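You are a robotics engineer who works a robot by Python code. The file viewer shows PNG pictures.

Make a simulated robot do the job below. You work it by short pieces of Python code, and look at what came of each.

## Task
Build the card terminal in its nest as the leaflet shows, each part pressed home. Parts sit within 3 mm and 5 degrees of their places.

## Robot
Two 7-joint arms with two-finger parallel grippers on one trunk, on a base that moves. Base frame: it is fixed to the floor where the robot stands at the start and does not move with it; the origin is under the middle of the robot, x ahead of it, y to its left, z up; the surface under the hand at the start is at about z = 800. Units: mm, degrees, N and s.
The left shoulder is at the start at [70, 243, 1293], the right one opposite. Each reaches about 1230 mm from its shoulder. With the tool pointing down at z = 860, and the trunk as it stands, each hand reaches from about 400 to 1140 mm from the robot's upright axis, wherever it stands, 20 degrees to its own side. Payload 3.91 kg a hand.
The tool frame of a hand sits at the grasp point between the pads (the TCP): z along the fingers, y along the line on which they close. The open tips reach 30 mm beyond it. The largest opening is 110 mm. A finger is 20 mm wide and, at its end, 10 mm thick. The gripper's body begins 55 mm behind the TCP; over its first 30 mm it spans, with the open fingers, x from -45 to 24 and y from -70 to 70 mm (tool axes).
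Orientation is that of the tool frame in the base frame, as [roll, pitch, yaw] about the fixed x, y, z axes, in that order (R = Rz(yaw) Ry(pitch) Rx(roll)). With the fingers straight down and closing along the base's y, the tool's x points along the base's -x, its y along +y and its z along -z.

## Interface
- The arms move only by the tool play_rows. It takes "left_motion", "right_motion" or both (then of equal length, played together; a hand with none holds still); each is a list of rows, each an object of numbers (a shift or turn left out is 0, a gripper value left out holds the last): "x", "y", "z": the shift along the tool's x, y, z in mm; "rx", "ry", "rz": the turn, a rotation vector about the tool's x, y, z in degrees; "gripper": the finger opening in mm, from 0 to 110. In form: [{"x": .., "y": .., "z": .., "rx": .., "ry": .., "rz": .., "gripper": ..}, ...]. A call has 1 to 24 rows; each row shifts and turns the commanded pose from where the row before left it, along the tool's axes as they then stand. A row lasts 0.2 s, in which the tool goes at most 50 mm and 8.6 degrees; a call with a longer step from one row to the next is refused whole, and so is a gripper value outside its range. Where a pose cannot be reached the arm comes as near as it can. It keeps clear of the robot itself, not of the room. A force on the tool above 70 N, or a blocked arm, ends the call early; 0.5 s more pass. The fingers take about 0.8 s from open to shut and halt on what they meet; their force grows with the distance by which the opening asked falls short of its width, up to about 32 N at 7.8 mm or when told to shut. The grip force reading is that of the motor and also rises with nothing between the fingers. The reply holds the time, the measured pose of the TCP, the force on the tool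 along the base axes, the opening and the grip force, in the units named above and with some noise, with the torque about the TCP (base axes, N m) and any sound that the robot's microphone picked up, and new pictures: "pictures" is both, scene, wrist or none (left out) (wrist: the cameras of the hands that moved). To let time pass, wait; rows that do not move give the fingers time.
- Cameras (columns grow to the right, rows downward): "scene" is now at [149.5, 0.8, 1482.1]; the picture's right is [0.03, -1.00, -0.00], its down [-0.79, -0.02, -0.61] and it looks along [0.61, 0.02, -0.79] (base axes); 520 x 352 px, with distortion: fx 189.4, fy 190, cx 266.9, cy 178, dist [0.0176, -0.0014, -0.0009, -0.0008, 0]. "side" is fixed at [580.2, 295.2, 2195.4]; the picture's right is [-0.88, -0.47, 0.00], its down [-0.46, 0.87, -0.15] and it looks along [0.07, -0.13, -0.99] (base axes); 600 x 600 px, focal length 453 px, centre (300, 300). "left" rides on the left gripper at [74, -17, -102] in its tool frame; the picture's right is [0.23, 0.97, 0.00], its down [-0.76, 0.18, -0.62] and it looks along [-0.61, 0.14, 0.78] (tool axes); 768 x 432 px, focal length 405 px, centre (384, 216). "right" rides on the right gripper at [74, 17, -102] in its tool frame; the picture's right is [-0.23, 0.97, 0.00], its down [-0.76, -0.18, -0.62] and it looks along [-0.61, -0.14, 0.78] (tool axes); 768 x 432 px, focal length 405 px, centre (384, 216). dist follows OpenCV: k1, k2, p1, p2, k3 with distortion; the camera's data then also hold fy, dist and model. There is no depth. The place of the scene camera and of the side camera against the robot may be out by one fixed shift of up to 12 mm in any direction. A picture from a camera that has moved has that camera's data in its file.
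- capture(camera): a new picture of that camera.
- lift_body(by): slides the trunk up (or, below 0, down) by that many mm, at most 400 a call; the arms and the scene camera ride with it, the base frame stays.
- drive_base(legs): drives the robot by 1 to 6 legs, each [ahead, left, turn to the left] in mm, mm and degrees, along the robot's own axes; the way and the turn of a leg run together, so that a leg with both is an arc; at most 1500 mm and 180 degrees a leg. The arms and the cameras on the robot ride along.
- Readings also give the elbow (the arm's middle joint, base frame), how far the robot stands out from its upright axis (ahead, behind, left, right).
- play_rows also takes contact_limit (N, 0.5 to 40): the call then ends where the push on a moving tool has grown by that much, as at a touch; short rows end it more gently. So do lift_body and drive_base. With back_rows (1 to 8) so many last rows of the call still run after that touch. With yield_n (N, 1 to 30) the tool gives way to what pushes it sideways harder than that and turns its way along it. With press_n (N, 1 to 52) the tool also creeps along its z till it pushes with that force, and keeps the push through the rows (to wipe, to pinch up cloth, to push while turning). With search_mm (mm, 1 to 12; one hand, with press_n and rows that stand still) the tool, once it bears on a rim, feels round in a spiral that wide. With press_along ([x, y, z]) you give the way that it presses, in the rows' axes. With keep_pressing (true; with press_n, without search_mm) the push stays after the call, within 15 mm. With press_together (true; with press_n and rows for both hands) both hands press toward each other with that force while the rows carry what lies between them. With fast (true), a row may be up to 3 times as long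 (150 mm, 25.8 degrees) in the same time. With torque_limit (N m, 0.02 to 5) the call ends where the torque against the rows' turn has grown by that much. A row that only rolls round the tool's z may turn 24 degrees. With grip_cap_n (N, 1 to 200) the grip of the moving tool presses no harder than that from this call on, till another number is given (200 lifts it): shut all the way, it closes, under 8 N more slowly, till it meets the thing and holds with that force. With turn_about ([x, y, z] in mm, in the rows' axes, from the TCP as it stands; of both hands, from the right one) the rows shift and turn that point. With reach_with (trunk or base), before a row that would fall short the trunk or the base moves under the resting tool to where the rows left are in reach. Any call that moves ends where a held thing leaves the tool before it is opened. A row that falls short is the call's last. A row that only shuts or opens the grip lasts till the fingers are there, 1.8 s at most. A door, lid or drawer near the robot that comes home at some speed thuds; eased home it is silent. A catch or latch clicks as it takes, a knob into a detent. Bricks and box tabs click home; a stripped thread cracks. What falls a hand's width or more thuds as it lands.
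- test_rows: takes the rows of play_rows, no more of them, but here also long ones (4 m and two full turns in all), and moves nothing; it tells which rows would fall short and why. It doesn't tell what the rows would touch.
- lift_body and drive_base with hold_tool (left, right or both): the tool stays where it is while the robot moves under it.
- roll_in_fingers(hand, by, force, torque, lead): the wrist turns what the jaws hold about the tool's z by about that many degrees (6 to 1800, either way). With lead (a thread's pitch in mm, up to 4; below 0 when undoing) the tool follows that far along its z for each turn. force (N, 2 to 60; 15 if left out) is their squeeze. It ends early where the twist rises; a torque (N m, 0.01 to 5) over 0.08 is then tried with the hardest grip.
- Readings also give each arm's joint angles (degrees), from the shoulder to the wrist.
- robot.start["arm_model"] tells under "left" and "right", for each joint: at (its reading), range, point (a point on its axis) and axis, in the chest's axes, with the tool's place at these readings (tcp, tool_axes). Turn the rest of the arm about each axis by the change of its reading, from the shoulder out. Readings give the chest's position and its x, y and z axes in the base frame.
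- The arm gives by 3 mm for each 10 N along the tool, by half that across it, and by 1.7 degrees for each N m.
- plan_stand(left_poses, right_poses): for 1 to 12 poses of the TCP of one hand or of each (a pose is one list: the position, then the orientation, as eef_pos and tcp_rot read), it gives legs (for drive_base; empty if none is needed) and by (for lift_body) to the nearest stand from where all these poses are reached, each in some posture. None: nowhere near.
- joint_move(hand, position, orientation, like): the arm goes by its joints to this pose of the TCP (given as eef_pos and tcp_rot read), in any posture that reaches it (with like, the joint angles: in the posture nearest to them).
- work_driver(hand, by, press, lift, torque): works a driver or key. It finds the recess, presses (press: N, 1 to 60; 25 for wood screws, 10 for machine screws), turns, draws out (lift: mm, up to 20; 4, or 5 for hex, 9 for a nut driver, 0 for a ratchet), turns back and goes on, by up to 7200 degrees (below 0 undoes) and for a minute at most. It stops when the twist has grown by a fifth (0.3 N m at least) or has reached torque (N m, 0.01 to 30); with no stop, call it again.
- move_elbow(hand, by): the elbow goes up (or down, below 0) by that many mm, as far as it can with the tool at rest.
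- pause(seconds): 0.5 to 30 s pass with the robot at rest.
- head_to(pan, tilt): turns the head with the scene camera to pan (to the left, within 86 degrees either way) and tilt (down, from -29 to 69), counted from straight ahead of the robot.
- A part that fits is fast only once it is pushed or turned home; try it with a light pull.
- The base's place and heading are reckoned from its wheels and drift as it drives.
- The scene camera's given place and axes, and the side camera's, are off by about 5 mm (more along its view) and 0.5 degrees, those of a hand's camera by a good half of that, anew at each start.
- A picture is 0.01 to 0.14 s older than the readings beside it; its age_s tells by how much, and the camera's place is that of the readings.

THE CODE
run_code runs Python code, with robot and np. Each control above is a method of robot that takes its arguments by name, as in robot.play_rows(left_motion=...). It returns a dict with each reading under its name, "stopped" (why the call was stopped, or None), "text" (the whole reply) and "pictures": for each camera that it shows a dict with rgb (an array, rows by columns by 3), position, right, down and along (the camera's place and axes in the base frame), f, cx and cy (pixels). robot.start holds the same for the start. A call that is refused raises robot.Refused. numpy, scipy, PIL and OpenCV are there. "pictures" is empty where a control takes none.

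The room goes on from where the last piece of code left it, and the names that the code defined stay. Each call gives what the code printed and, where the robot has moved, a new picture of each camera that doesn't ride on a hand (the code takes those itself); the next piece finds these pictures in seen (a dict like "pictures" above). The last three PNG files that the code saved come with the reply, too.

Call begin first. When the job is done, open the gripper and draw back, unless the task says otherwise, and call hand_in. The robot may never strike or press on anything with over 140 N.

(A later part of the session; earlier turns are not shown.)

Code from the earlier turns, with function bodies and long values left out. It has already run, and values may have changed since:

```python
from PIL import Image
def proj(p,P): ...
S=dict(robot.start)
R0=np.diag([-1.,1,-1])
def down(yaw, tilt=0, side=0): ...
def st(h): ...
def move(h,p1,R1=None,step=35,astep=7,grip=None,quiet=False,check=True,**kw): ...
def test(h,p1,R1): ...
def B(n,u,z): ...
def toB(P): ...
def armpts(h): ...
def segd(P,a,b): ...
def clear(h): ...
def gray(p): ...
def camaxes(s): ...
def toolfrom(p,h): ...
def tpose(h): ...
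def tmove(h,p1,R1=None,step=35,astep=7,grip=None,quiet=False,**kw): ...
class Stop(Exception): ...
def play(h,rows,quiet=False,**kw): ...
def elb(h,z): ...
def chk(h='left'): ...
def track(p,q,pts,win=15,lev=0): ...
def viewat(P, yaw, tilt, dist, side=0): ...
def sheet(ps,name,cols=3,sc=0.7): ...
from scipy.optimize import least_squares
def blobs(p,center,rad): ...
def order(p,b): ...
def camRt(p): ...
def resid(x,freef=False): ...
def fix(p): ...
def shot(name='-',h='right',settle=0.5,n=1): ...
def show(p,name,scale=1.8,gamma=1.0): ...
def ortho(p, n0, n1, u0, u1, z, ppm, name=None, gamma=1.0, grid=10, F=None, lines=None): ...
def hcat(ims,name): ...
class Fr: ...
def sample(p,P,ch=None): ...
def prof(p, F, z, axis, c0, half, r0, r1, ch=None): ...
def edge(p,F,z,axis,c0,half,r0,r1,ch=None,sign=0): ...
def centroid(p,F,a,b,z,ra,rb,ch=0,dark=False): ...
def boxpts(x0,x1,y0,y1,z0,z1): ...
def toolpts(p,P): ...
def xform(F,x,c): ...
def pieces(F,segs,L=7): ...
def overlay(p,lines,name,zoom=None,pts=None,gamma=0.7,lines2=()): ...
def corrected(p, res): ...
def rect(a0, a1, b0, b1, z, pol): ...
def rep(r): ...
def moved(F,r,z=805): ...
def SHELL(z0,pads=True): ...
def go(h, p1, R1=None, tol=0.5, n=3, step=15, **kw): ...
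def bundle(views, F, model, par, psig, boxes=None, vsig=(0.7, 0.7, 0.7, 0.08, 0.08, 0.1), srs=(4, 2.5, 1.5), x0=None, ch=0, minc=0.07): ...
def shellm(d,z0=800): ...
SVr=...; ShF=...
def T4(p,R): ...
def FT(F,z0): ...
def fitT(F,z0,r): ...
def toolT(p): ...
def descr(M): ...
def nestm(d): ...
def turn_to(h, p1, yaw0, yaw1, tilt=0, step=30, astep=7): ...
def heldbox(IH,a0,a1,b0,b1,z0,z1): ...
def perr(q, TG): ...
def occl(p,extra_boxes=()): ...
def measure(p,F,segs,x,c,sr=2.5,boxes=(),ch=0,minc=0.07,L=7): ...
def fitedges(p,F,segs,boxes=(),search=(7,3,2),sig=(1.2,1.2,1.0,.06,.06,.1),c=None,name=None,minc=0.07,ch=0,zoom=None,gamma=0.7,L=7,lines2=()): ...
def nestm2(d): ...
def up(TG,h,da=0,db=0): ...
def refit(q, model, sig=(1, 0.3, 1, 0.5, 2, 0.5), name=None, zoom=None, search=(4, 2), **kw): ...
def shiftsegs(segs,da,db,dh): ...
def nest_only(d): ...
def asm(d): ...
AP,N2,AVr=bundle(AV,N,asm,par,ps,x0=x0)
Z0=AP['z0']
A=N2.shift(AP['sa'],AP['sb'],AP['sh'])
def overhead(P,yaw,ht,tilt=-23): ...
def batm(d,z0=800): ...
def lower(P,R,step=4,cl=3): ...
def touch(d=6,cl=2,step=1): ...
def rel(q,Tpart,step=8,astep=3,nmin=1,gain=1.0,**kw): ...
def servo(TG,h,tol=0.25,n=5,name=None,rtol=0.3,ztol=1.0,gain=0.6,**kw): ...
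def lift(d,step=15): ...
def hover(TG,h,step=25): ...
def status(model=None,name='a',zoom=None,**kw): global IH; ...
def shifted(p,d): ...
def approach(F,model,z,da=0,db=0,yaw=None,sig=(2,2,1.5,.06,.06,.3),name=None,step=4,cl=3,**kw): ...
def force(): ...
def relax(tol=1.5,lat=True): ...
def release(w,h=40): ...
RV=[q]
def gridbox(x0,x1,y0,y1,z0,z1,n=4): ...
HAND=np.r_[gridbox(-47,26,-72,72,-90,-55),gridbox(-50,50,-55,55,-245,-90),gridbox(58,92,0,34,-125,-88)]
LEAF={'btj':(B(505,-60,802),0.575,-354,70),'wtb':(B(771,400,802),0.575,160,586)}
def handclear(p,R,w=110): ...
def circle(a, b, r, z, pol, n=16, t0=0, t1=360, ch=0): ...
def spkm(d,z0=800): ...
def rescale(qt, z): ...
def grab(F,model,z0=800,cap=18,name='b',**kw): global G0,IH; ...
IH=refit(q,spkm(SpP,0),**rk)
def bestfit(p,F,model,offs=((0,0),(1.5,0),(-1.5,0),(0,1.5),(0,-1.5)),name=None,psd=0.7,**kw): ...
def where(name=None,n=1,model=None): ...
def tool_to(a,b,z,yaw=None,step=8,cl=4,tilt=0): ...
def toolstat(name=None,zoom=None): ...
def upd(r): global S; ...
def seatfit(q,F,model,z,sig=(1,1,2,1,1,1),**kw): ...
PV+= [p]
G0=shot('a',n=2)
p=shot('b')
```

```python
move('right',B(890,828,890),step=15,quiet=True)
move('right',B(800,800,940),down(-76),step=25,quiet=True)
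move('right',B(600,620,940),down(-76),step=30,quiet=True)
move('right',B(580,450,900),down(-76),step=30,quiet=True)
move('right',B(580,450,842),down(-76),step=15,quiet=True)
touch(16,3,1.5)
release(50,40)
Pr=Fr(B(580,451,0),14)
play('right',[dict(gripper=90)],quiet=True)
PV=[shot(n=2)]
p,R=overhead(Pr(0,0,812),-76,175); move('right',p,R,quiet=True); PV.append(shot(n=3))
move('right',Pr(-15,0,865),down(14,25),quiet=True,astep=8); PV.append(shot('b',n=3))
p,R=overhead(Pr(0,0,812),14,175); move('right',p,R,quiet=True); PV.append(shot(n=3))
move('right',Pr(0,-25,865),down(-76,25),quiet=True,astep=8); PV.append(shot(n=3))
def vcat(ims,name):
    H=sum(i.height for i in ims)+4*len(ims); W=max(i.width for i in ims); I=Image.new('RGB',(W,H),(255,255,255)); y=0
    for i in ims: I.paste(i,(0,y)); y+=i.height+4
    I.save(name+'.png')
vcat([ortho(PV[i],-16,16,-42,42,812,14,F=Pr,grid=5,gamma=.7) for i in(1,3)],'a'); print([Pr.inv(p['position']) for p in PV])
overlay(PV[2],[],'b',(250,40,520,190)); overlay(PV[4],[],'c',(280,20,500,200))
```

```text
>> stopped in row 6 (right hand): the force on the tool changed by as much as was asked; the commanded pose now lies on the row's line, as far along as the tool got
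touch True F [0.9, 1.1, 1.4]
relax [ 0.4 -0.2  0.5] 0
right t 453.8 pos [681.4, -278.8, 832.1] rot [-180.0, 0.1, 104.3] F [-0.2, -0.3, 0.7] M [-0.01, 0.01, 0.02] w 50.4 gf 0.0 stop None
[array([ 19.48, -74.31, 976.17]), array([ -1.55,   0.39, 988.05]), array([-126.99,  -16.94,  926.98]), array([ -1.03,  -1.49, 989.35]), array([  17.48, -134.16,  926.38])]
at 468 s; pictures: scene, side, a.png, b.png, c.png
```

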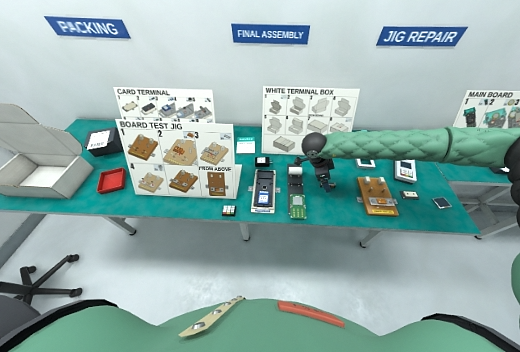

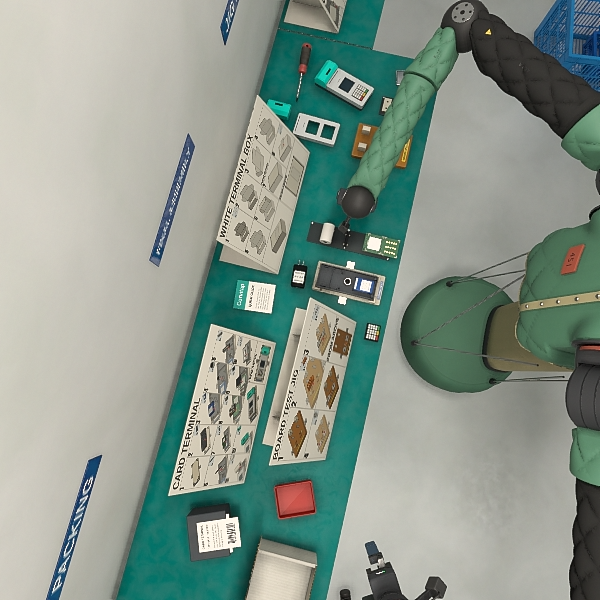

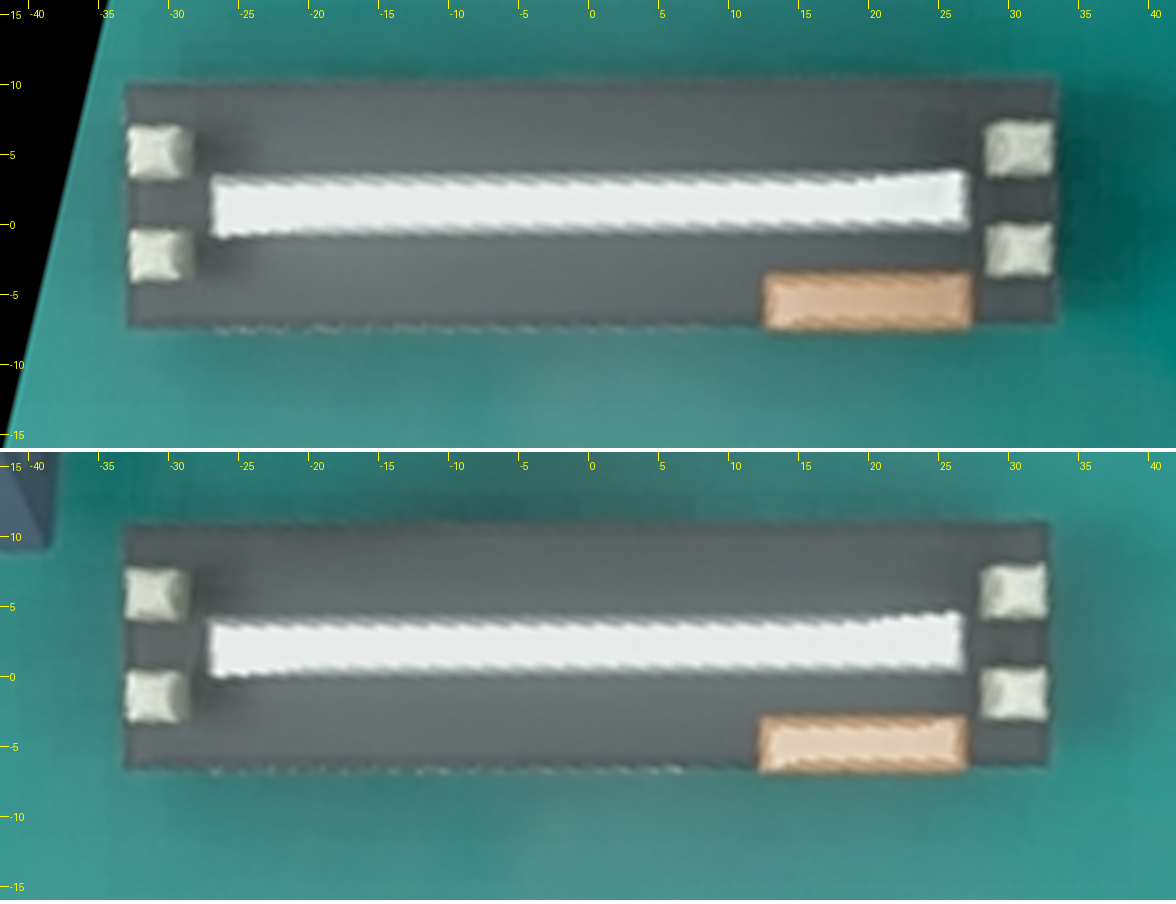

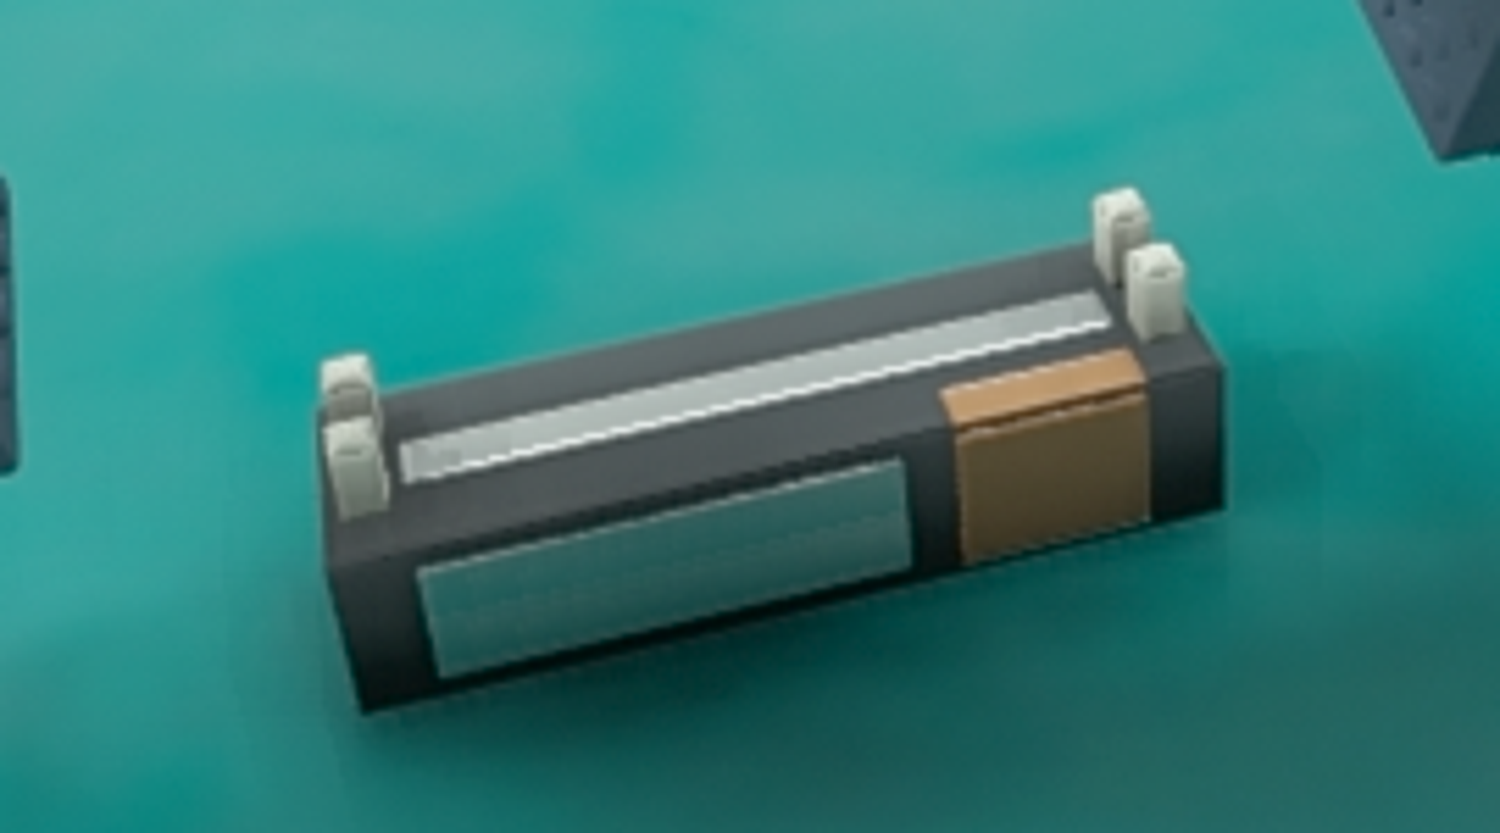

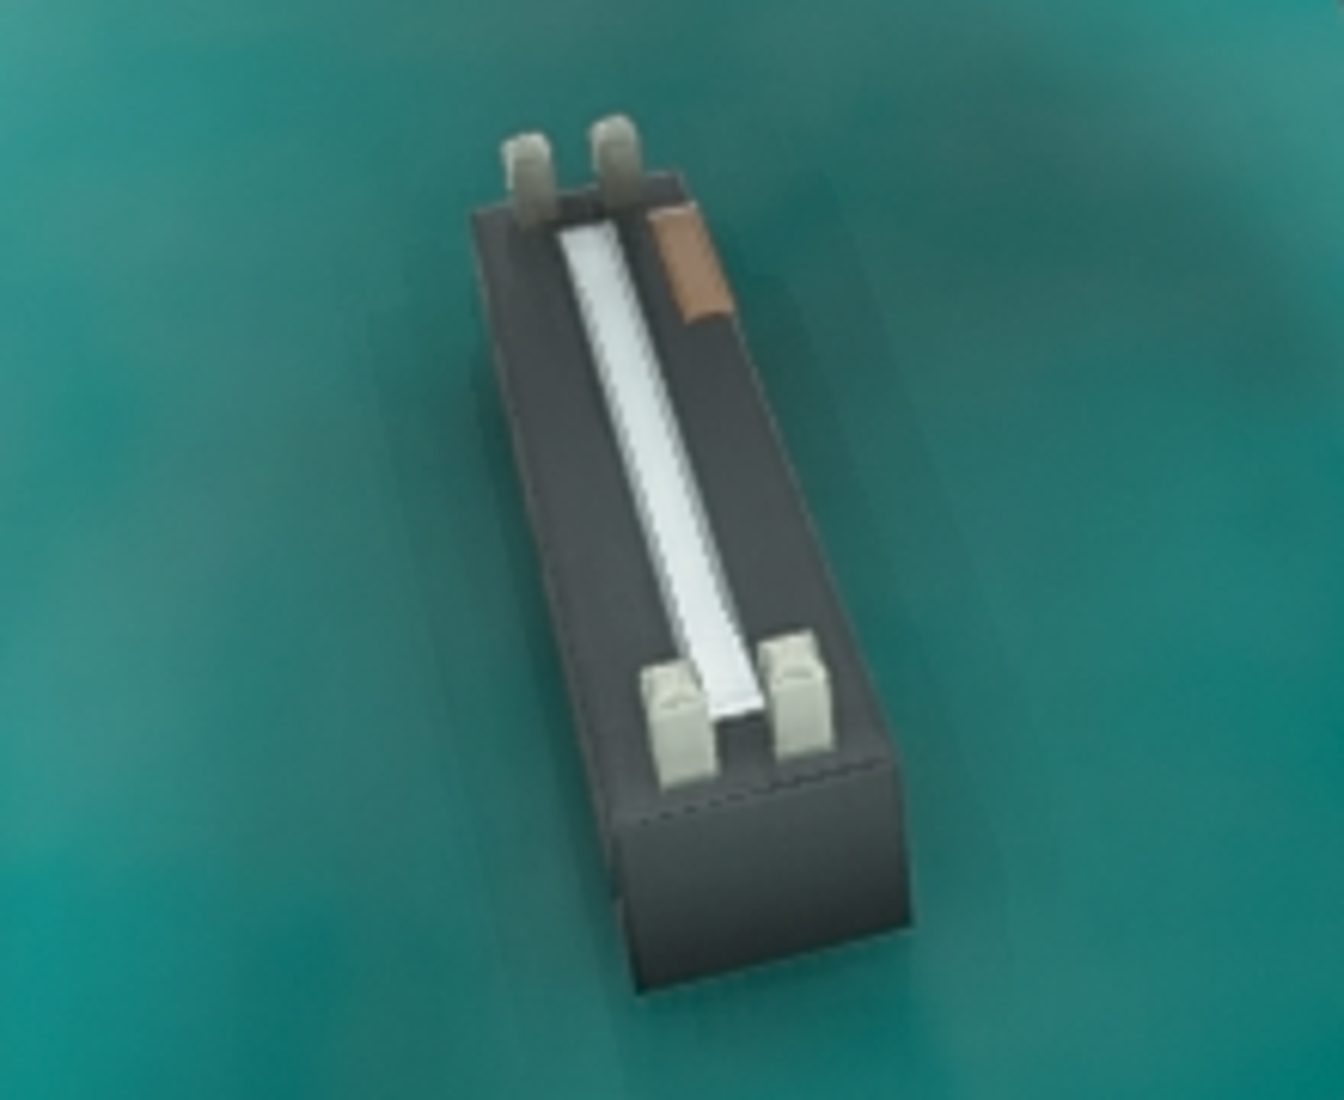

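```python
def silbox(a0,a1,b0,b1,z0,z1,cam,pol=-1,ch=1,m=1.5):
    # outline of a box as seen from cam=(a,b)
    za=lambda vis: z0 if vis else z1
    return [((a0+m,b1,za(cam[1]>b1)),(a1-m,b1,za(cam[1]>b1)),pol,ch),((a1,b1-m,za(cam[0]>a1)),(a1,b0+m,za(cam[0]>a1)),pol,ch),((a1-m,b0,za(cam[1]<b0)),(a0+m,b0,za(cam[1]<b0)),pol,ch),((a0,b0+m,za(cam[0]<a0)),(a0,b1-m,za(cam[0]<a0)),pol,ch)]
def bundle(views,F,model,par,psig,boxes=None,vsig=(.6,.6,.6,.06,.06,.08),srs=(4,2.5,1.5),x0=None,ch=0,minc=0.07,percam=False,L=7):
    par=dict(par); [par.setdefault(k,0.) for k in('_a','_b','_h')]; keys=list(par); p0=np.array([par[k] for k in keys],float); ps=np.array([psig.get(k,2.) for k in keys])
    X=np.zeros((len(views),6)) if x0 is None else np.array(x0); pv=p0.copy(); vs=np.array(vsig)
    cams=[F.inv(p['position']) for p in views]
    def geo(pv):
        d=dict(zip(keys,pv)); return F.shift(d['_a'],d['_b'],d['_h']),([model(d,cam=c) for c in cams] if percam else [model(d)]*len(views))
    for sr in srs:
        Fc,sg=geo(pv)
        Ms=[measure(p,Fc,sg[i],X[i],p['position'],sr,boxes[i] if boxes else (),ch=ch,minc=minc,L=L) for i,p in enumerate(views)]
        def res(v,raw=False):
            Fc,sg=geo(v[:len(keys)]); out=[]; E=np.array([Fc.ea,Fc.eb,[0,0,1]])
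            for i,(p,M) in enumerate(zip(views,Ms)):
                A_=Fc.o+np.array([s[0] for s in sg[i]])@E; B_=Fc.o+np.array([s[1] for s in sg[i]])@E
                k=M[:,0].astype(int); P=A_[k]+(B_[k]-A_[k])*M[:,1:2]; x=v[len(keys)+6*i:len(keys)+6*i+6]
                out.append(((proj(p,xform(Fc,x,p['position'])(P))-M[:,2:4])*M[:,4:6]).sum(1))
            if raw: return out
            s=max(0.4,sr/4); r=np.concatenate(out)/s
            return np.r_[np.sign(r)*np.sqrt(2*np.log1p(r*r/2))*s/0.6,(v[:len(keys)]-p0)/ps,(v[len(keys):].reshape(-1,6)/vs).ravel()]
        sol=least_squares(res,np.r_[pv,X.ravel()],max_nfev=25); pv=sol.x[:len(keys)]; X=sol.x[len(keys):].reshape(-1,6)
    sd=np.sqrt(np.diag(np.linalg.inv(sol.jac.T@sol.jac)))
    print({k:'%.2f±%.2f'%(v,s) for k,v,s in zip(keys,pv,sd)})
    for i,r in enumerate(res(sol.x,True)): print(' view',i,len(r),'rms %.2f'%(1.48*np.median(np.abs(r)) if len(r) else 0),X[i])
    Fc,sg=geo(pv)
    return {k:float(v) for k,v in zip(keys,pv) if k[0]!='_'},Fc,[corrected(p,dict(x=X[i],c=p['position'])) for i,p in enumerate(views)]
def mid(p): return shifted(p,(p['rp']-p['tp'])/2)
def prm(d,z0=800,cam=(0,-70)):
    z=z0+d['h']
    return silbox(-d['W'],d['W'],-d['L'],d['L'],z0,z,cam)+rect(d['sa']-d['sw'],d['sa']+d['sw'],-d['sl'],d['sl'],z+.2,1)
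Pr=Pr.shift(1.8,0,0.3); PVm=[mid(p) for p in PV]
par=dict(h=14,W=8.7,L=32.7,sa=0,sw=1.7,sl=26.5)
x0=[fitedges(p,Pr,prm(par,cam=Pr.inv(p['position'])),sig=(2,2,1,.06,.06,.2),L=5)['x'] for p in PVm]
PP,Pr,PVr=bundle(PVm,Pr,prm,par,{},x0=x0,percam=True,L=5); print(Pr)
# rib of the shell
for p,F,z in [(AVr[2],A,Z0),(AVr[0],A,Z0),(SVr[5],ShF,800),(RV[0],A,Z0)]:
    t,v=prof(p,F,z+2.6,'a',55,9,-10,10,0); print(F.inv(p['position'])-[0,0,z],np.c_[t,v][::5].round(0).astype(int).T[1].tolist())
print(t[::5])
```

```text
{'h': '14.01±0.14', 'W': '8.58±0.05', 'L': '32.67±0.11', 'sa': '-0.09±0.05', 'sw': '1.75±0.03', 'sl': '26.57±0.13', '_a': '0.60±0.29', '_b': '0.83±0.31', '_h': '0.04±0.09'}
 view 0 35 rms 0.43 [ 0.57 -0.77  0.42 -0.03 -0.02  0.  ]
 view 1 37 rms 0.29 [-0.55  0.61 -0.02  0.02  0.02  0.01]
 view 2 53 rms 0.19 [ 0.14 -0.16  0.79 -0.01 -0.02 -0.01]
 view 3 41 rms 0.47 [-0.52  0.89  0.08  0.03  0.02  0.01]
 view 4 44 rms 0.37 [ 0.44 -0.63 -0.12 -0.   -0.    0.01]
Fr(B=[582.37 451.9 ], hd=14.34)
[-23.82 -15.94 160.68] [48, 46, 44, 42, 40, 38, 39, 36, 16, 17, 20, 22, 24, 28, 31, 33, 40, 48, 60, 62, 64, 45, 43, 43, 42, 44, 46, 45, 46, 46, 46, 45, 47, 50, 52, 51, 50]
[-74.65 -15.74 172.68] [56, 55, 53, 52, 51, 51, 53, 50, 27, 14, 17, 20, 22, 23, 25, 27, 29, 31, 34, 35, 35, 43, 63, 81, 82, 75, 70, 70, 71, 71, 71, 72, 72, 73, 73, 74, 73]
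[-76.   -15.93 149.21] [72, 71, 69, 67, 66, 66, 70, 63, 27, 8, 10, 15, 15, 17, 19, 21, 24, 27, 30, 33, 36, 38, 38, 47, 66, 91, 103, 92, 86, 86, 87, 87, 88, 88, 89, 89, 89]
[ -0.28  -1.72 176.74] [24, 21, 18, 15, 13, 11, 12, 11, 12, 10, 12, 14, 15, 17, 22, 28, 33, 38, 48, 34, 30, 30, 30, 31, 29, 28, 29, 31, 30, 32, 35, 39, 41, 40, 39, 39, 39]
[46.  46.5 47.  47.5 48.  48.5 49.  49.5 50.  50.5 51.  51.5 52.  52.5 53.  53.5 54.  54.5 55.  55.5 56.  56.5 57.  57.5 58.  58.5 59.  59.5 60.  60.5 61.
 61.5 62.  62.5 63.  63.5 64. ]
at 468 s; pictures: none, as the robot has not moved
```

```python
ortho(AVr[3],15,95,-42,42,Z0+6.5,14,'a',F=A,grid=5,gamma=.7,lines=[[(28.7,-32.7),(28.7,32.7),(45.9,32.7),(45.9,-32.7),(28.7,-32.7)]])
move('right',Pr(0,0,870),down(Pr.hd-90),quiet=True,grip=34)
PM=prm(PP,cam=(17,-74)); kw=dict(search=(4,2),sig=(2,2,1.5,.06,.06,.2),L=5)
approach(Pr,PM,850,da=-.7,yaw=Pr.hd-90,step=8,**kw)
approach(Pr,PM,838.5,da=-.7,yaw=Pr.hd-90,step=3,**kw)
q=approach(Pr,PM,None,name='b',**kw)
```

```text
at [  0.6   -0.23 872.39] n 39 rms 0.41 off [-0.73  0.04  0.72]
  at [ -1.15  -1.5  848.25] n 39 rms 0.24 off [-0.09 -0.18 -0.21]
  at [ -0.72   0.11 838.88] n 34 rms 0.51 off [-0.46  1.06 -0.97]
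at 474 s; pictures: scene, side, a.png, b.png
```

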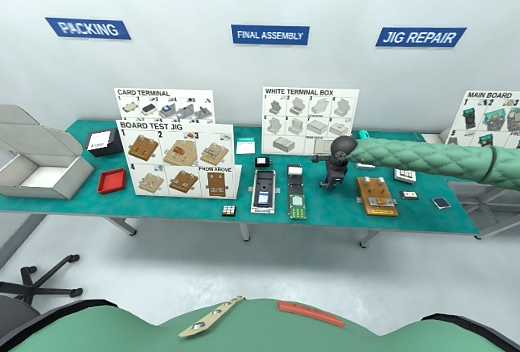

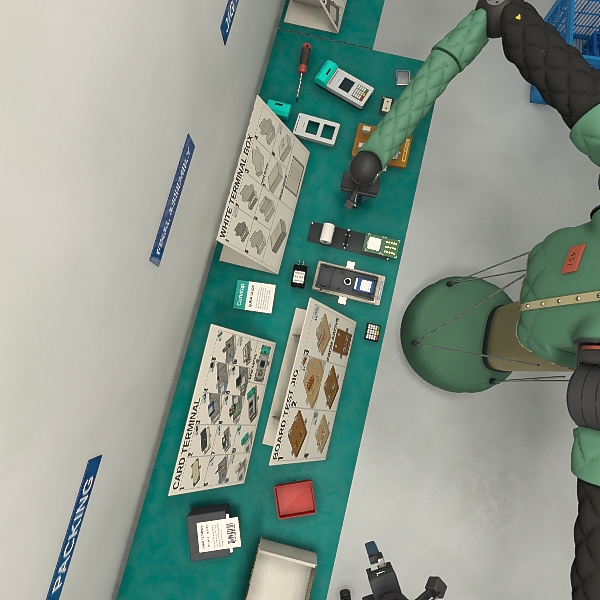

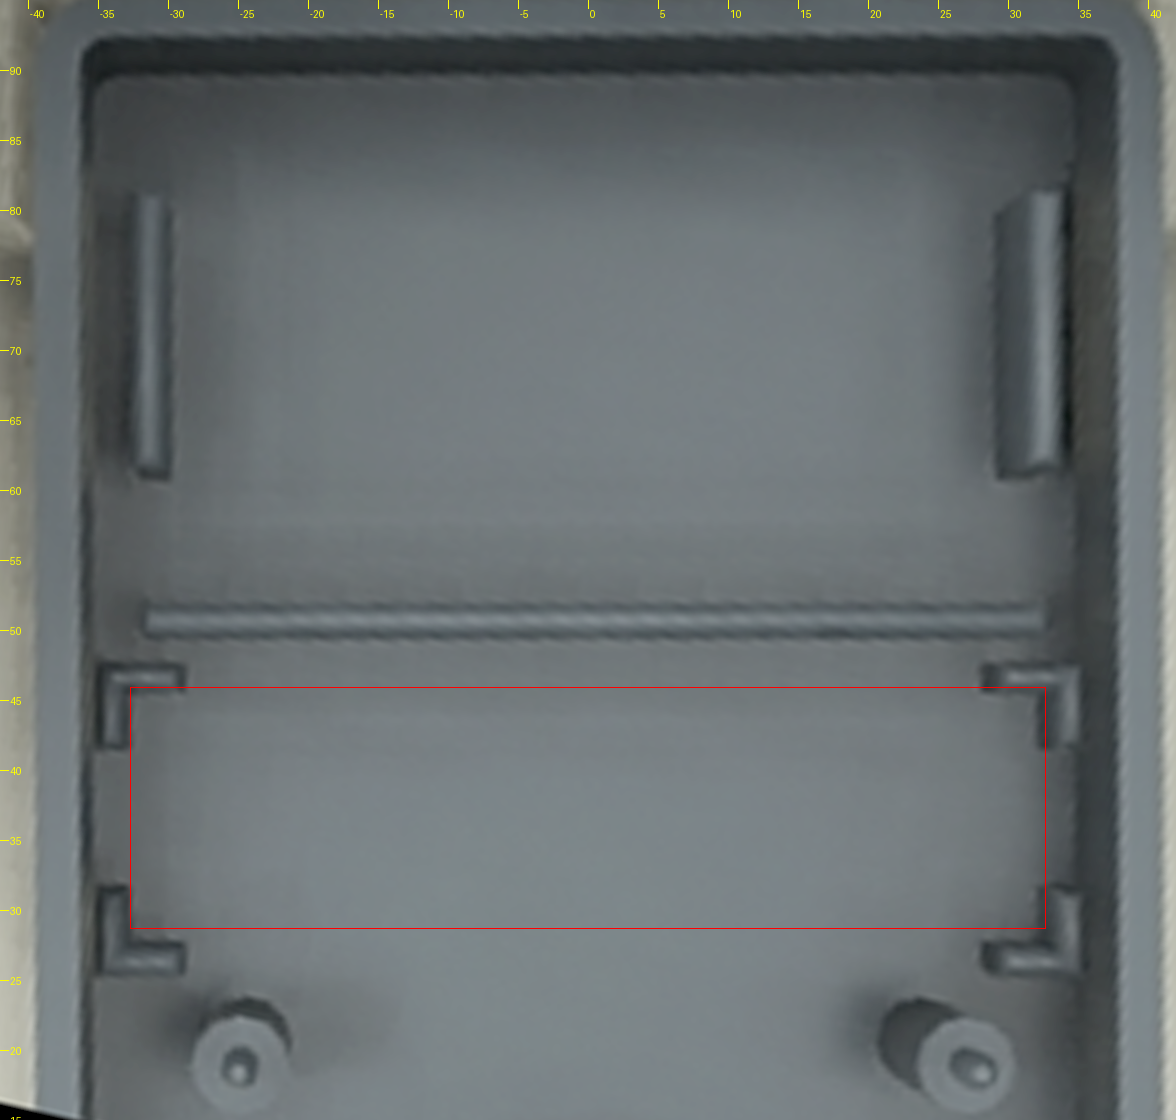

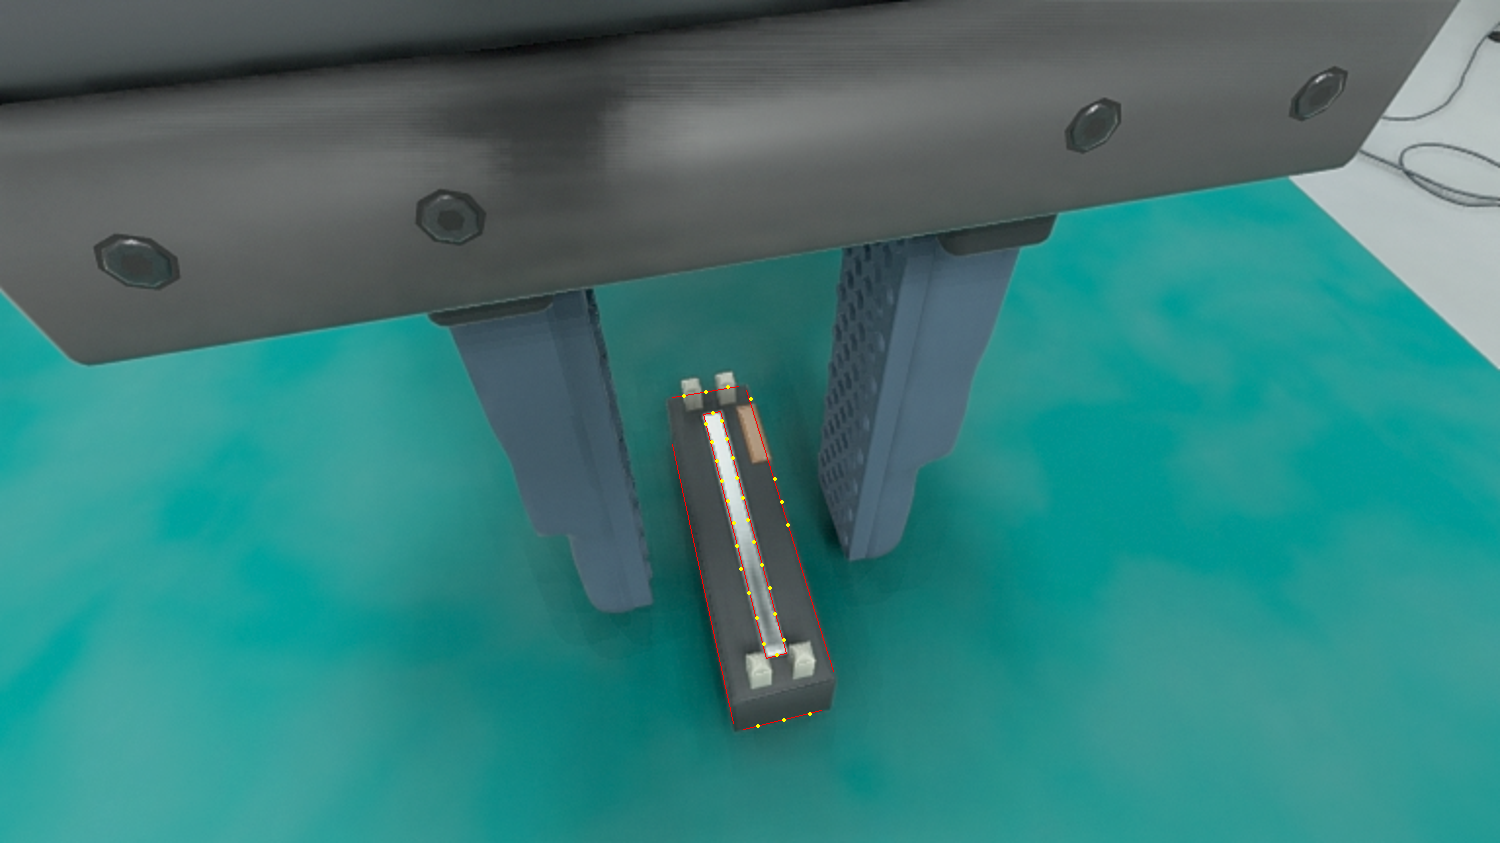

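```python
import inspect
q=shot('a')
print(S['right_grip_width'],Pr.inv(q['tp']),Pr.inv(q['rp']))
```

```text
34.4 [  0.1    1.68 841.1 ] [ -1.08   0.83 838.7 ]
at 475 s; pictures: scene, side, a.png
```

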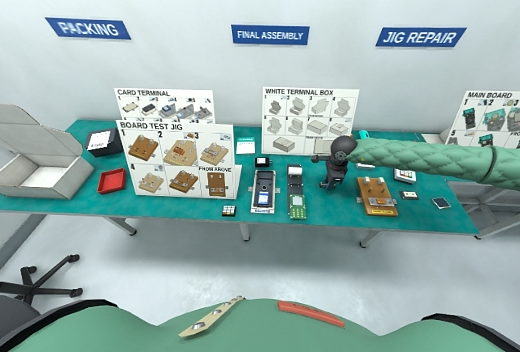

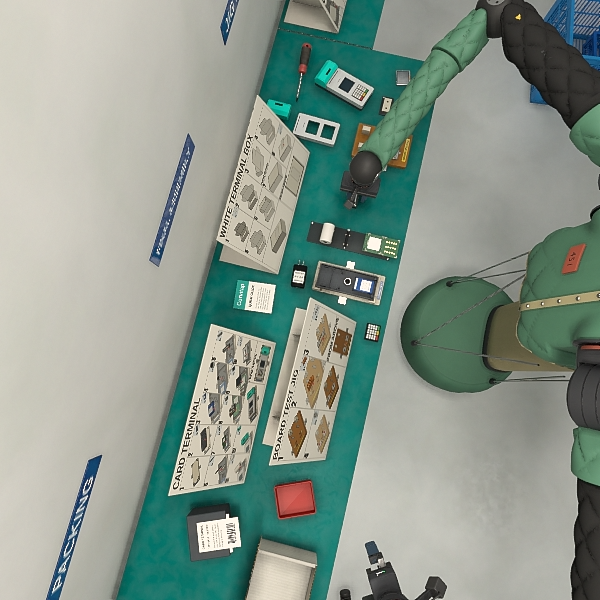

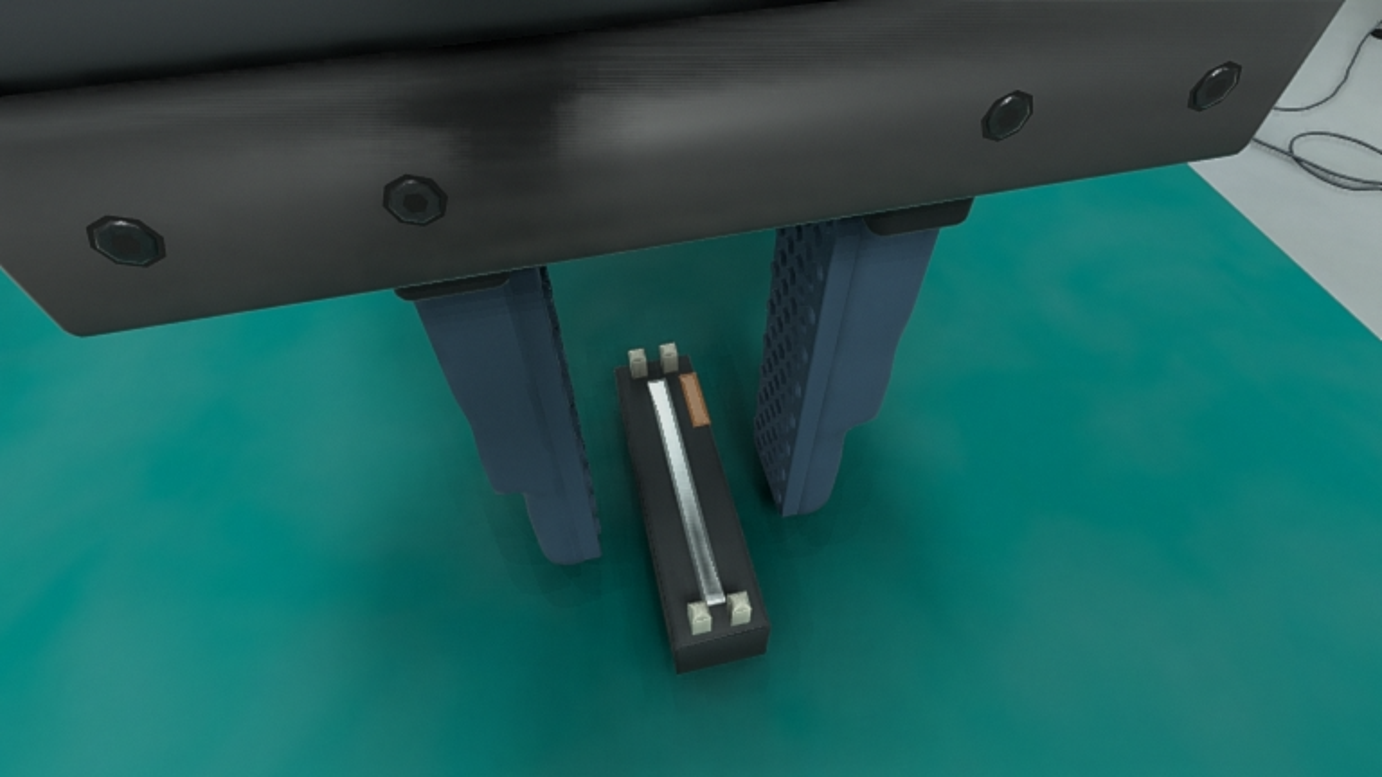

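```python
grab(Pr,PM,cap=16,**kw); st('right'); print(Pr.inv(G0['tp']))
PM0=prm(PP,0,cam=(17,-74))
lift(8,4)
q=shot(n=2); IH2=refit(q,PM0,name='a',zoom=(200,20,570,290),L=5); print(descr(IH2@T4([0,0,0],R0)))
```

```text
right t 475.9 pos [681.8, -279.0, 838.4] rot [179.8, 0.2, 104.3] F [-0.3, 0.0, 0.2] M [0.0, -0.01, 0.0] w 16.1 gf 14.8 stop None
n 30 rms 0.85 x [ 1.52 -0.34  0.88 -0.   -0.    0.13] sd [0.24 0.22 0.38 0.06 0.06 0.14]
in hand xyz [ 0.76  0.86 38.55] rotvec [ -0.15   0.35 -90.08]
right t 476.4 pos [681.8, -279.1, 838.4] rot [179.8, 0.2, 104.3] F [-0.2, -0.4, 0.5] M [0.04, 0.0, 0.0] w 16.1 gf 14.9 stop None
[ -0.95   0.54 838.55]
  refit n 34 rms 0.64 x [-0.54 -0.15 -0.25  0.02  2.2   0.04] sd [0.1  0.24 0.41 0.35 0.49 0.16]
xyz [ 0.61  0.32 38.79] rotvec [  1.57   2.09 -90.11]
at 478 s; pictures: scene, side, b.png, a.png
```

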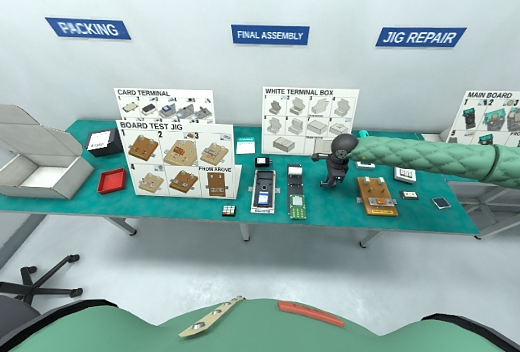

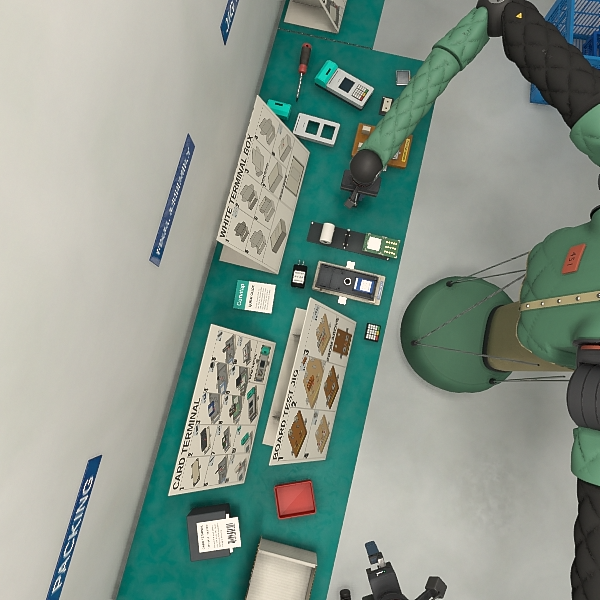

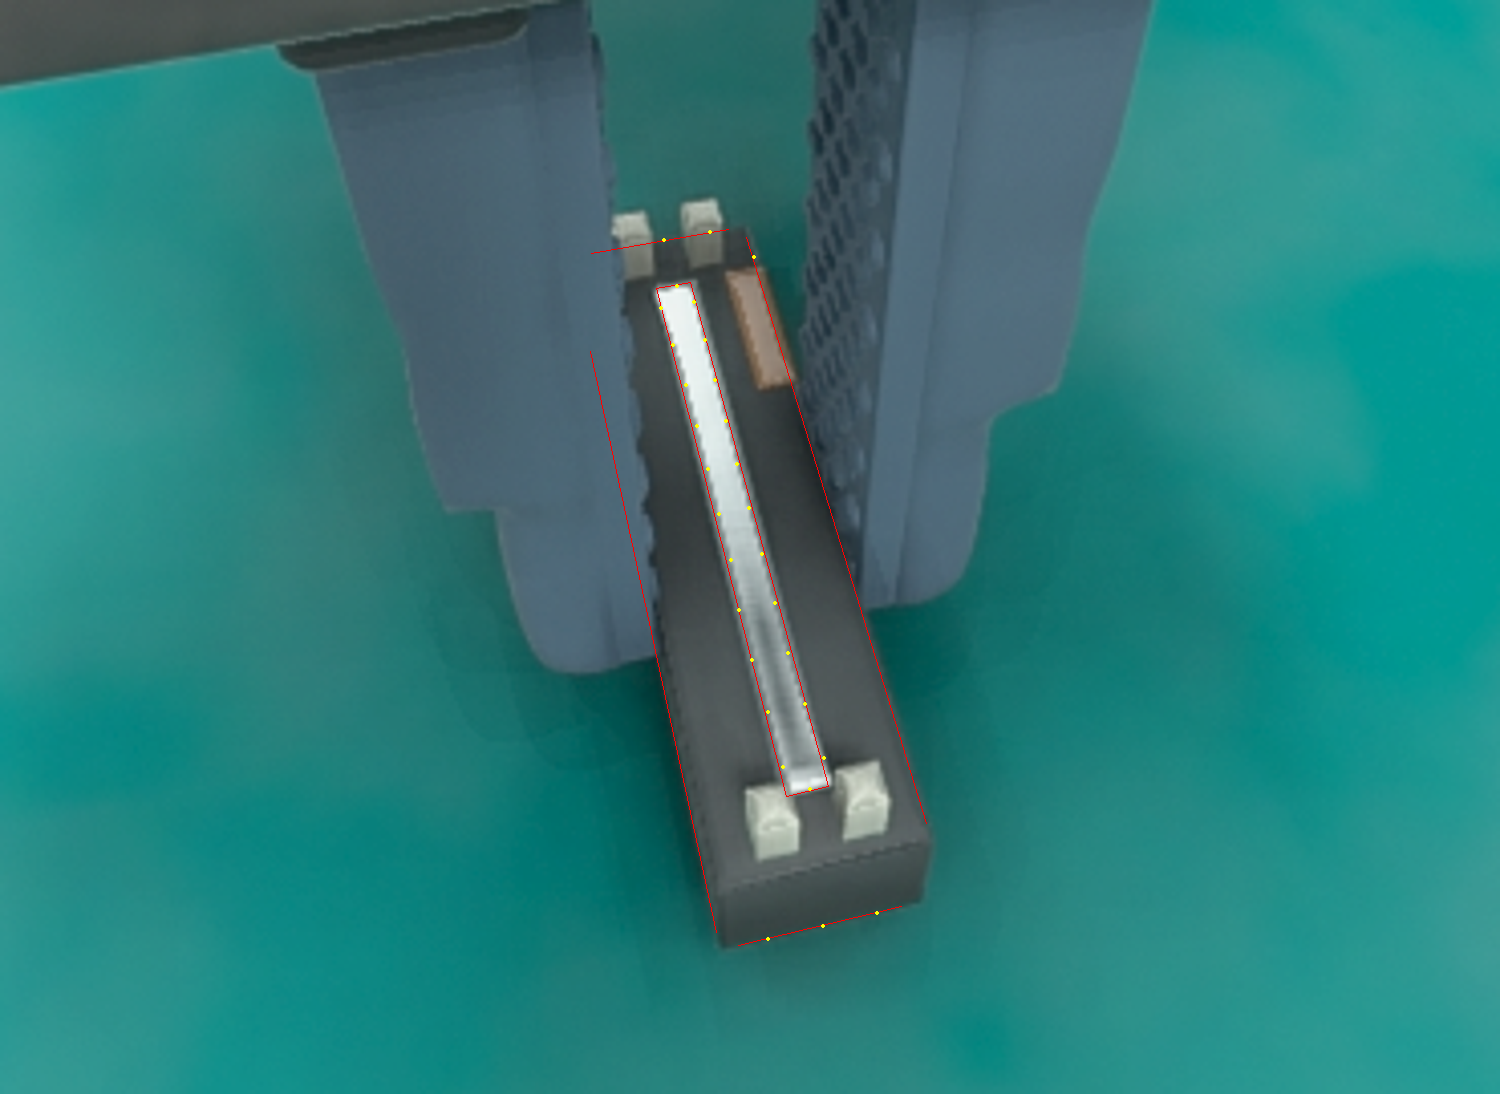

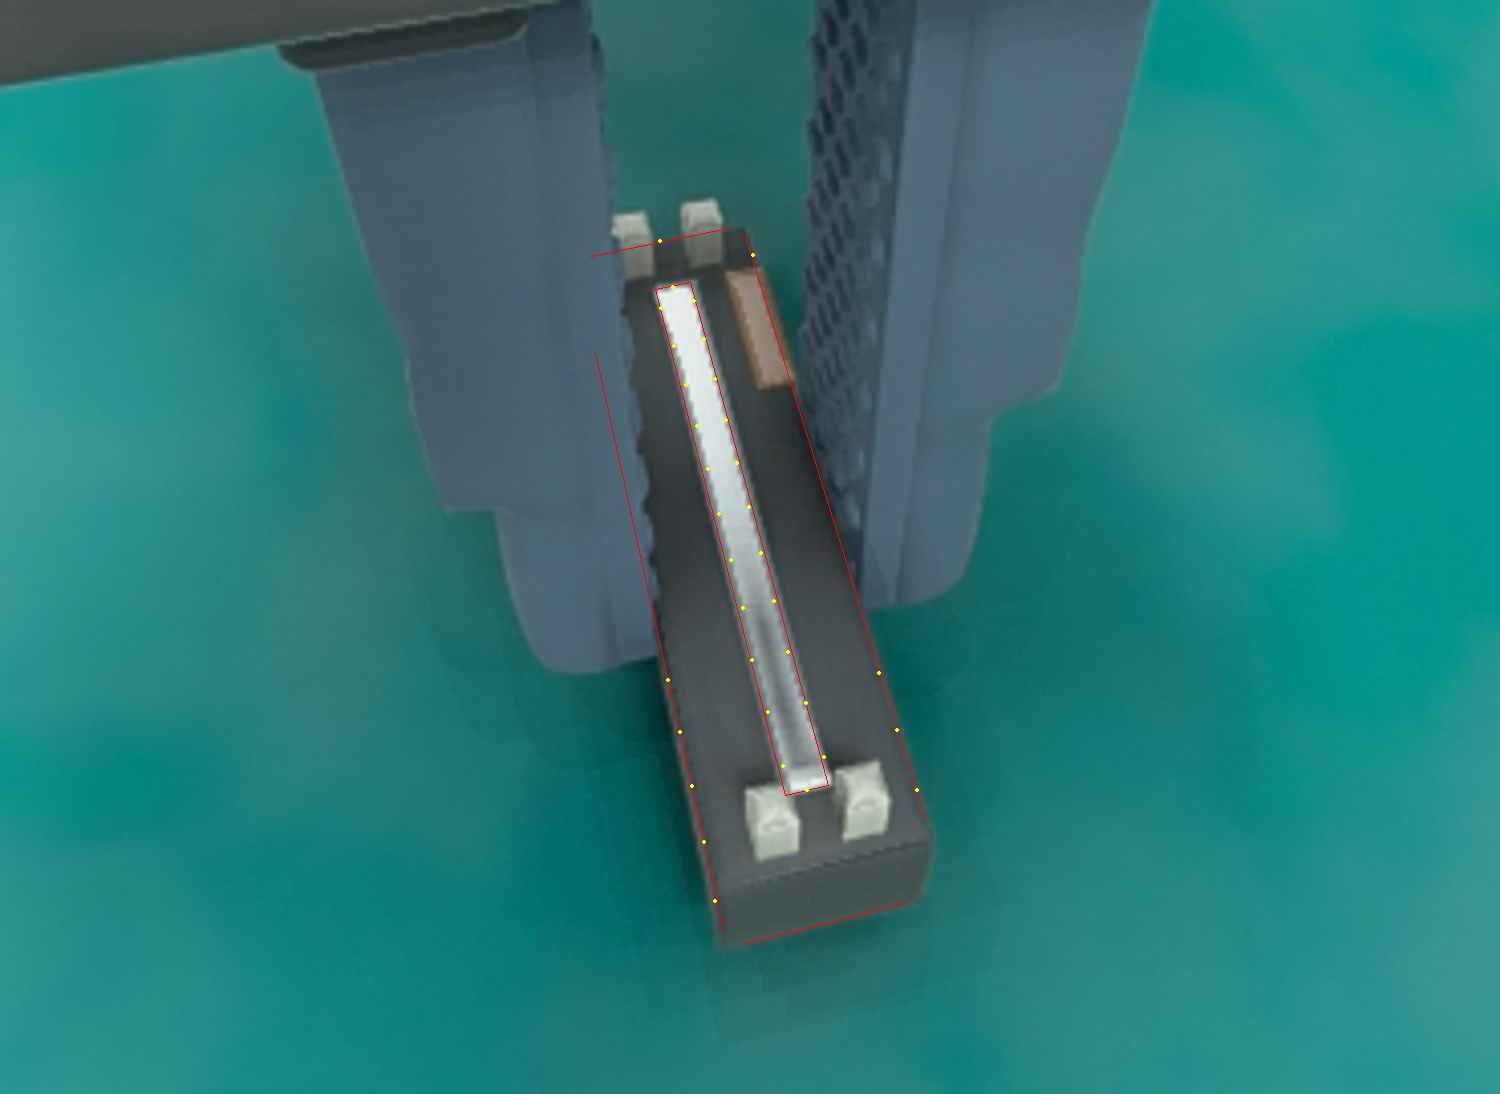

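```python
TG=FT(A.shift(36.8,0),Z0+2.6); HB=[heldbox(IH,-9,9,-33,33,0,22)]
Td=up(TG,0)@np.linalg.inv(IH); print(handclear(Td[:3,3],Td[:3,:3],30)); 
Td=up(TG,60)@np.linalg.inv(IH); print(handclear(Td[:3,3],Td[:3,:3],30), Td[:3,3])
lift(62,12)
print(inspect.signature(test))
print(test('right',Td[:3,3],Td[:3,:3]))
```

```text
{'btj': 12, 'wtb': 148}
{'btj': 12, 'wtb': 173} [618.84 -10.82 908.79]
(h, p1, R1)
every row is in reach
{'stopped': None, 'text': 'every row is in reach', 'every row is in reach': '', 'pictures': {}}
at 479 s; pictures: scene, side
```

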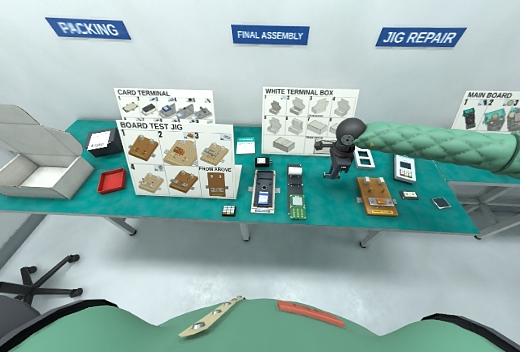

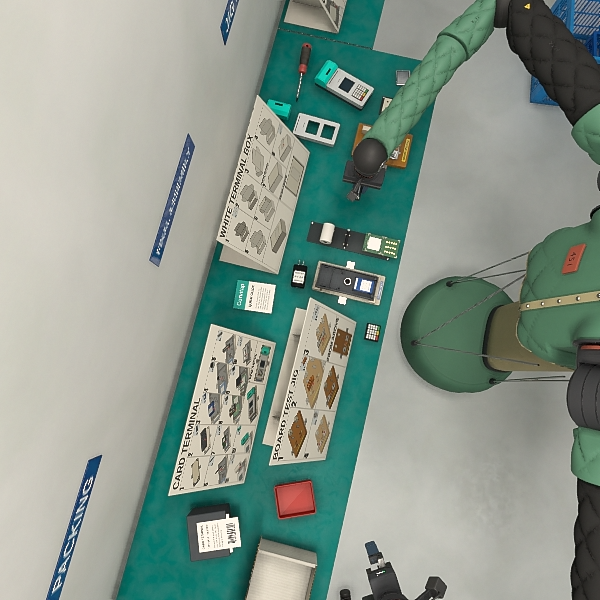

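```python
print(HAND.min(0),HAND.max(0)); P=HAND[HAND[:,0]>60]; print(P.min(0),P.max(0)); print(LEAF)
Td=up(TG,55,0,40)@np.linalg.inv(IH); move('right',Td[:3,3],Td[:3,:3],step=22,quiet=True)
q=shot('a'); clear('right')
s=robot.capture(camera='side')['pictures']['side']
Image.fromarray(s['rgb']).crop((260,200,440,380)).resize((1080,1080),Image.BICUBIC).save('b.png')
s=robot.capture(camera='scene')['pictures']['scene']
Image.fromarray(s['rgb']).crop((190,100,350,240)).resize((1120,980),Image.BICUBIC).save('c.png')
```

```text
[ -50.  -72. -245.] [ 92.  72. -55.]
[  69.33    0.   -125.  ] [ 92.  34. -88.]
{'btj': (array([470.06, 194.09, 802.  ]), 0.575, -354, 70), 'wtb': (array([ 850.35, -177.04,  802.  ]), 0.575, 160, 586)}
tcp [593.11 218.61 906.7 ] wrist [ 593.45  218.29 1096.7 ] elbow [ 470.56  702.81 1160.3 ] forearm axis dist {'lid': 845, 'ear': 773, 'ctl': 369, 'btj': 162, 'wtb': 288}
at 483 s; pictures: scene, side, a.png, b.png, c.png
```

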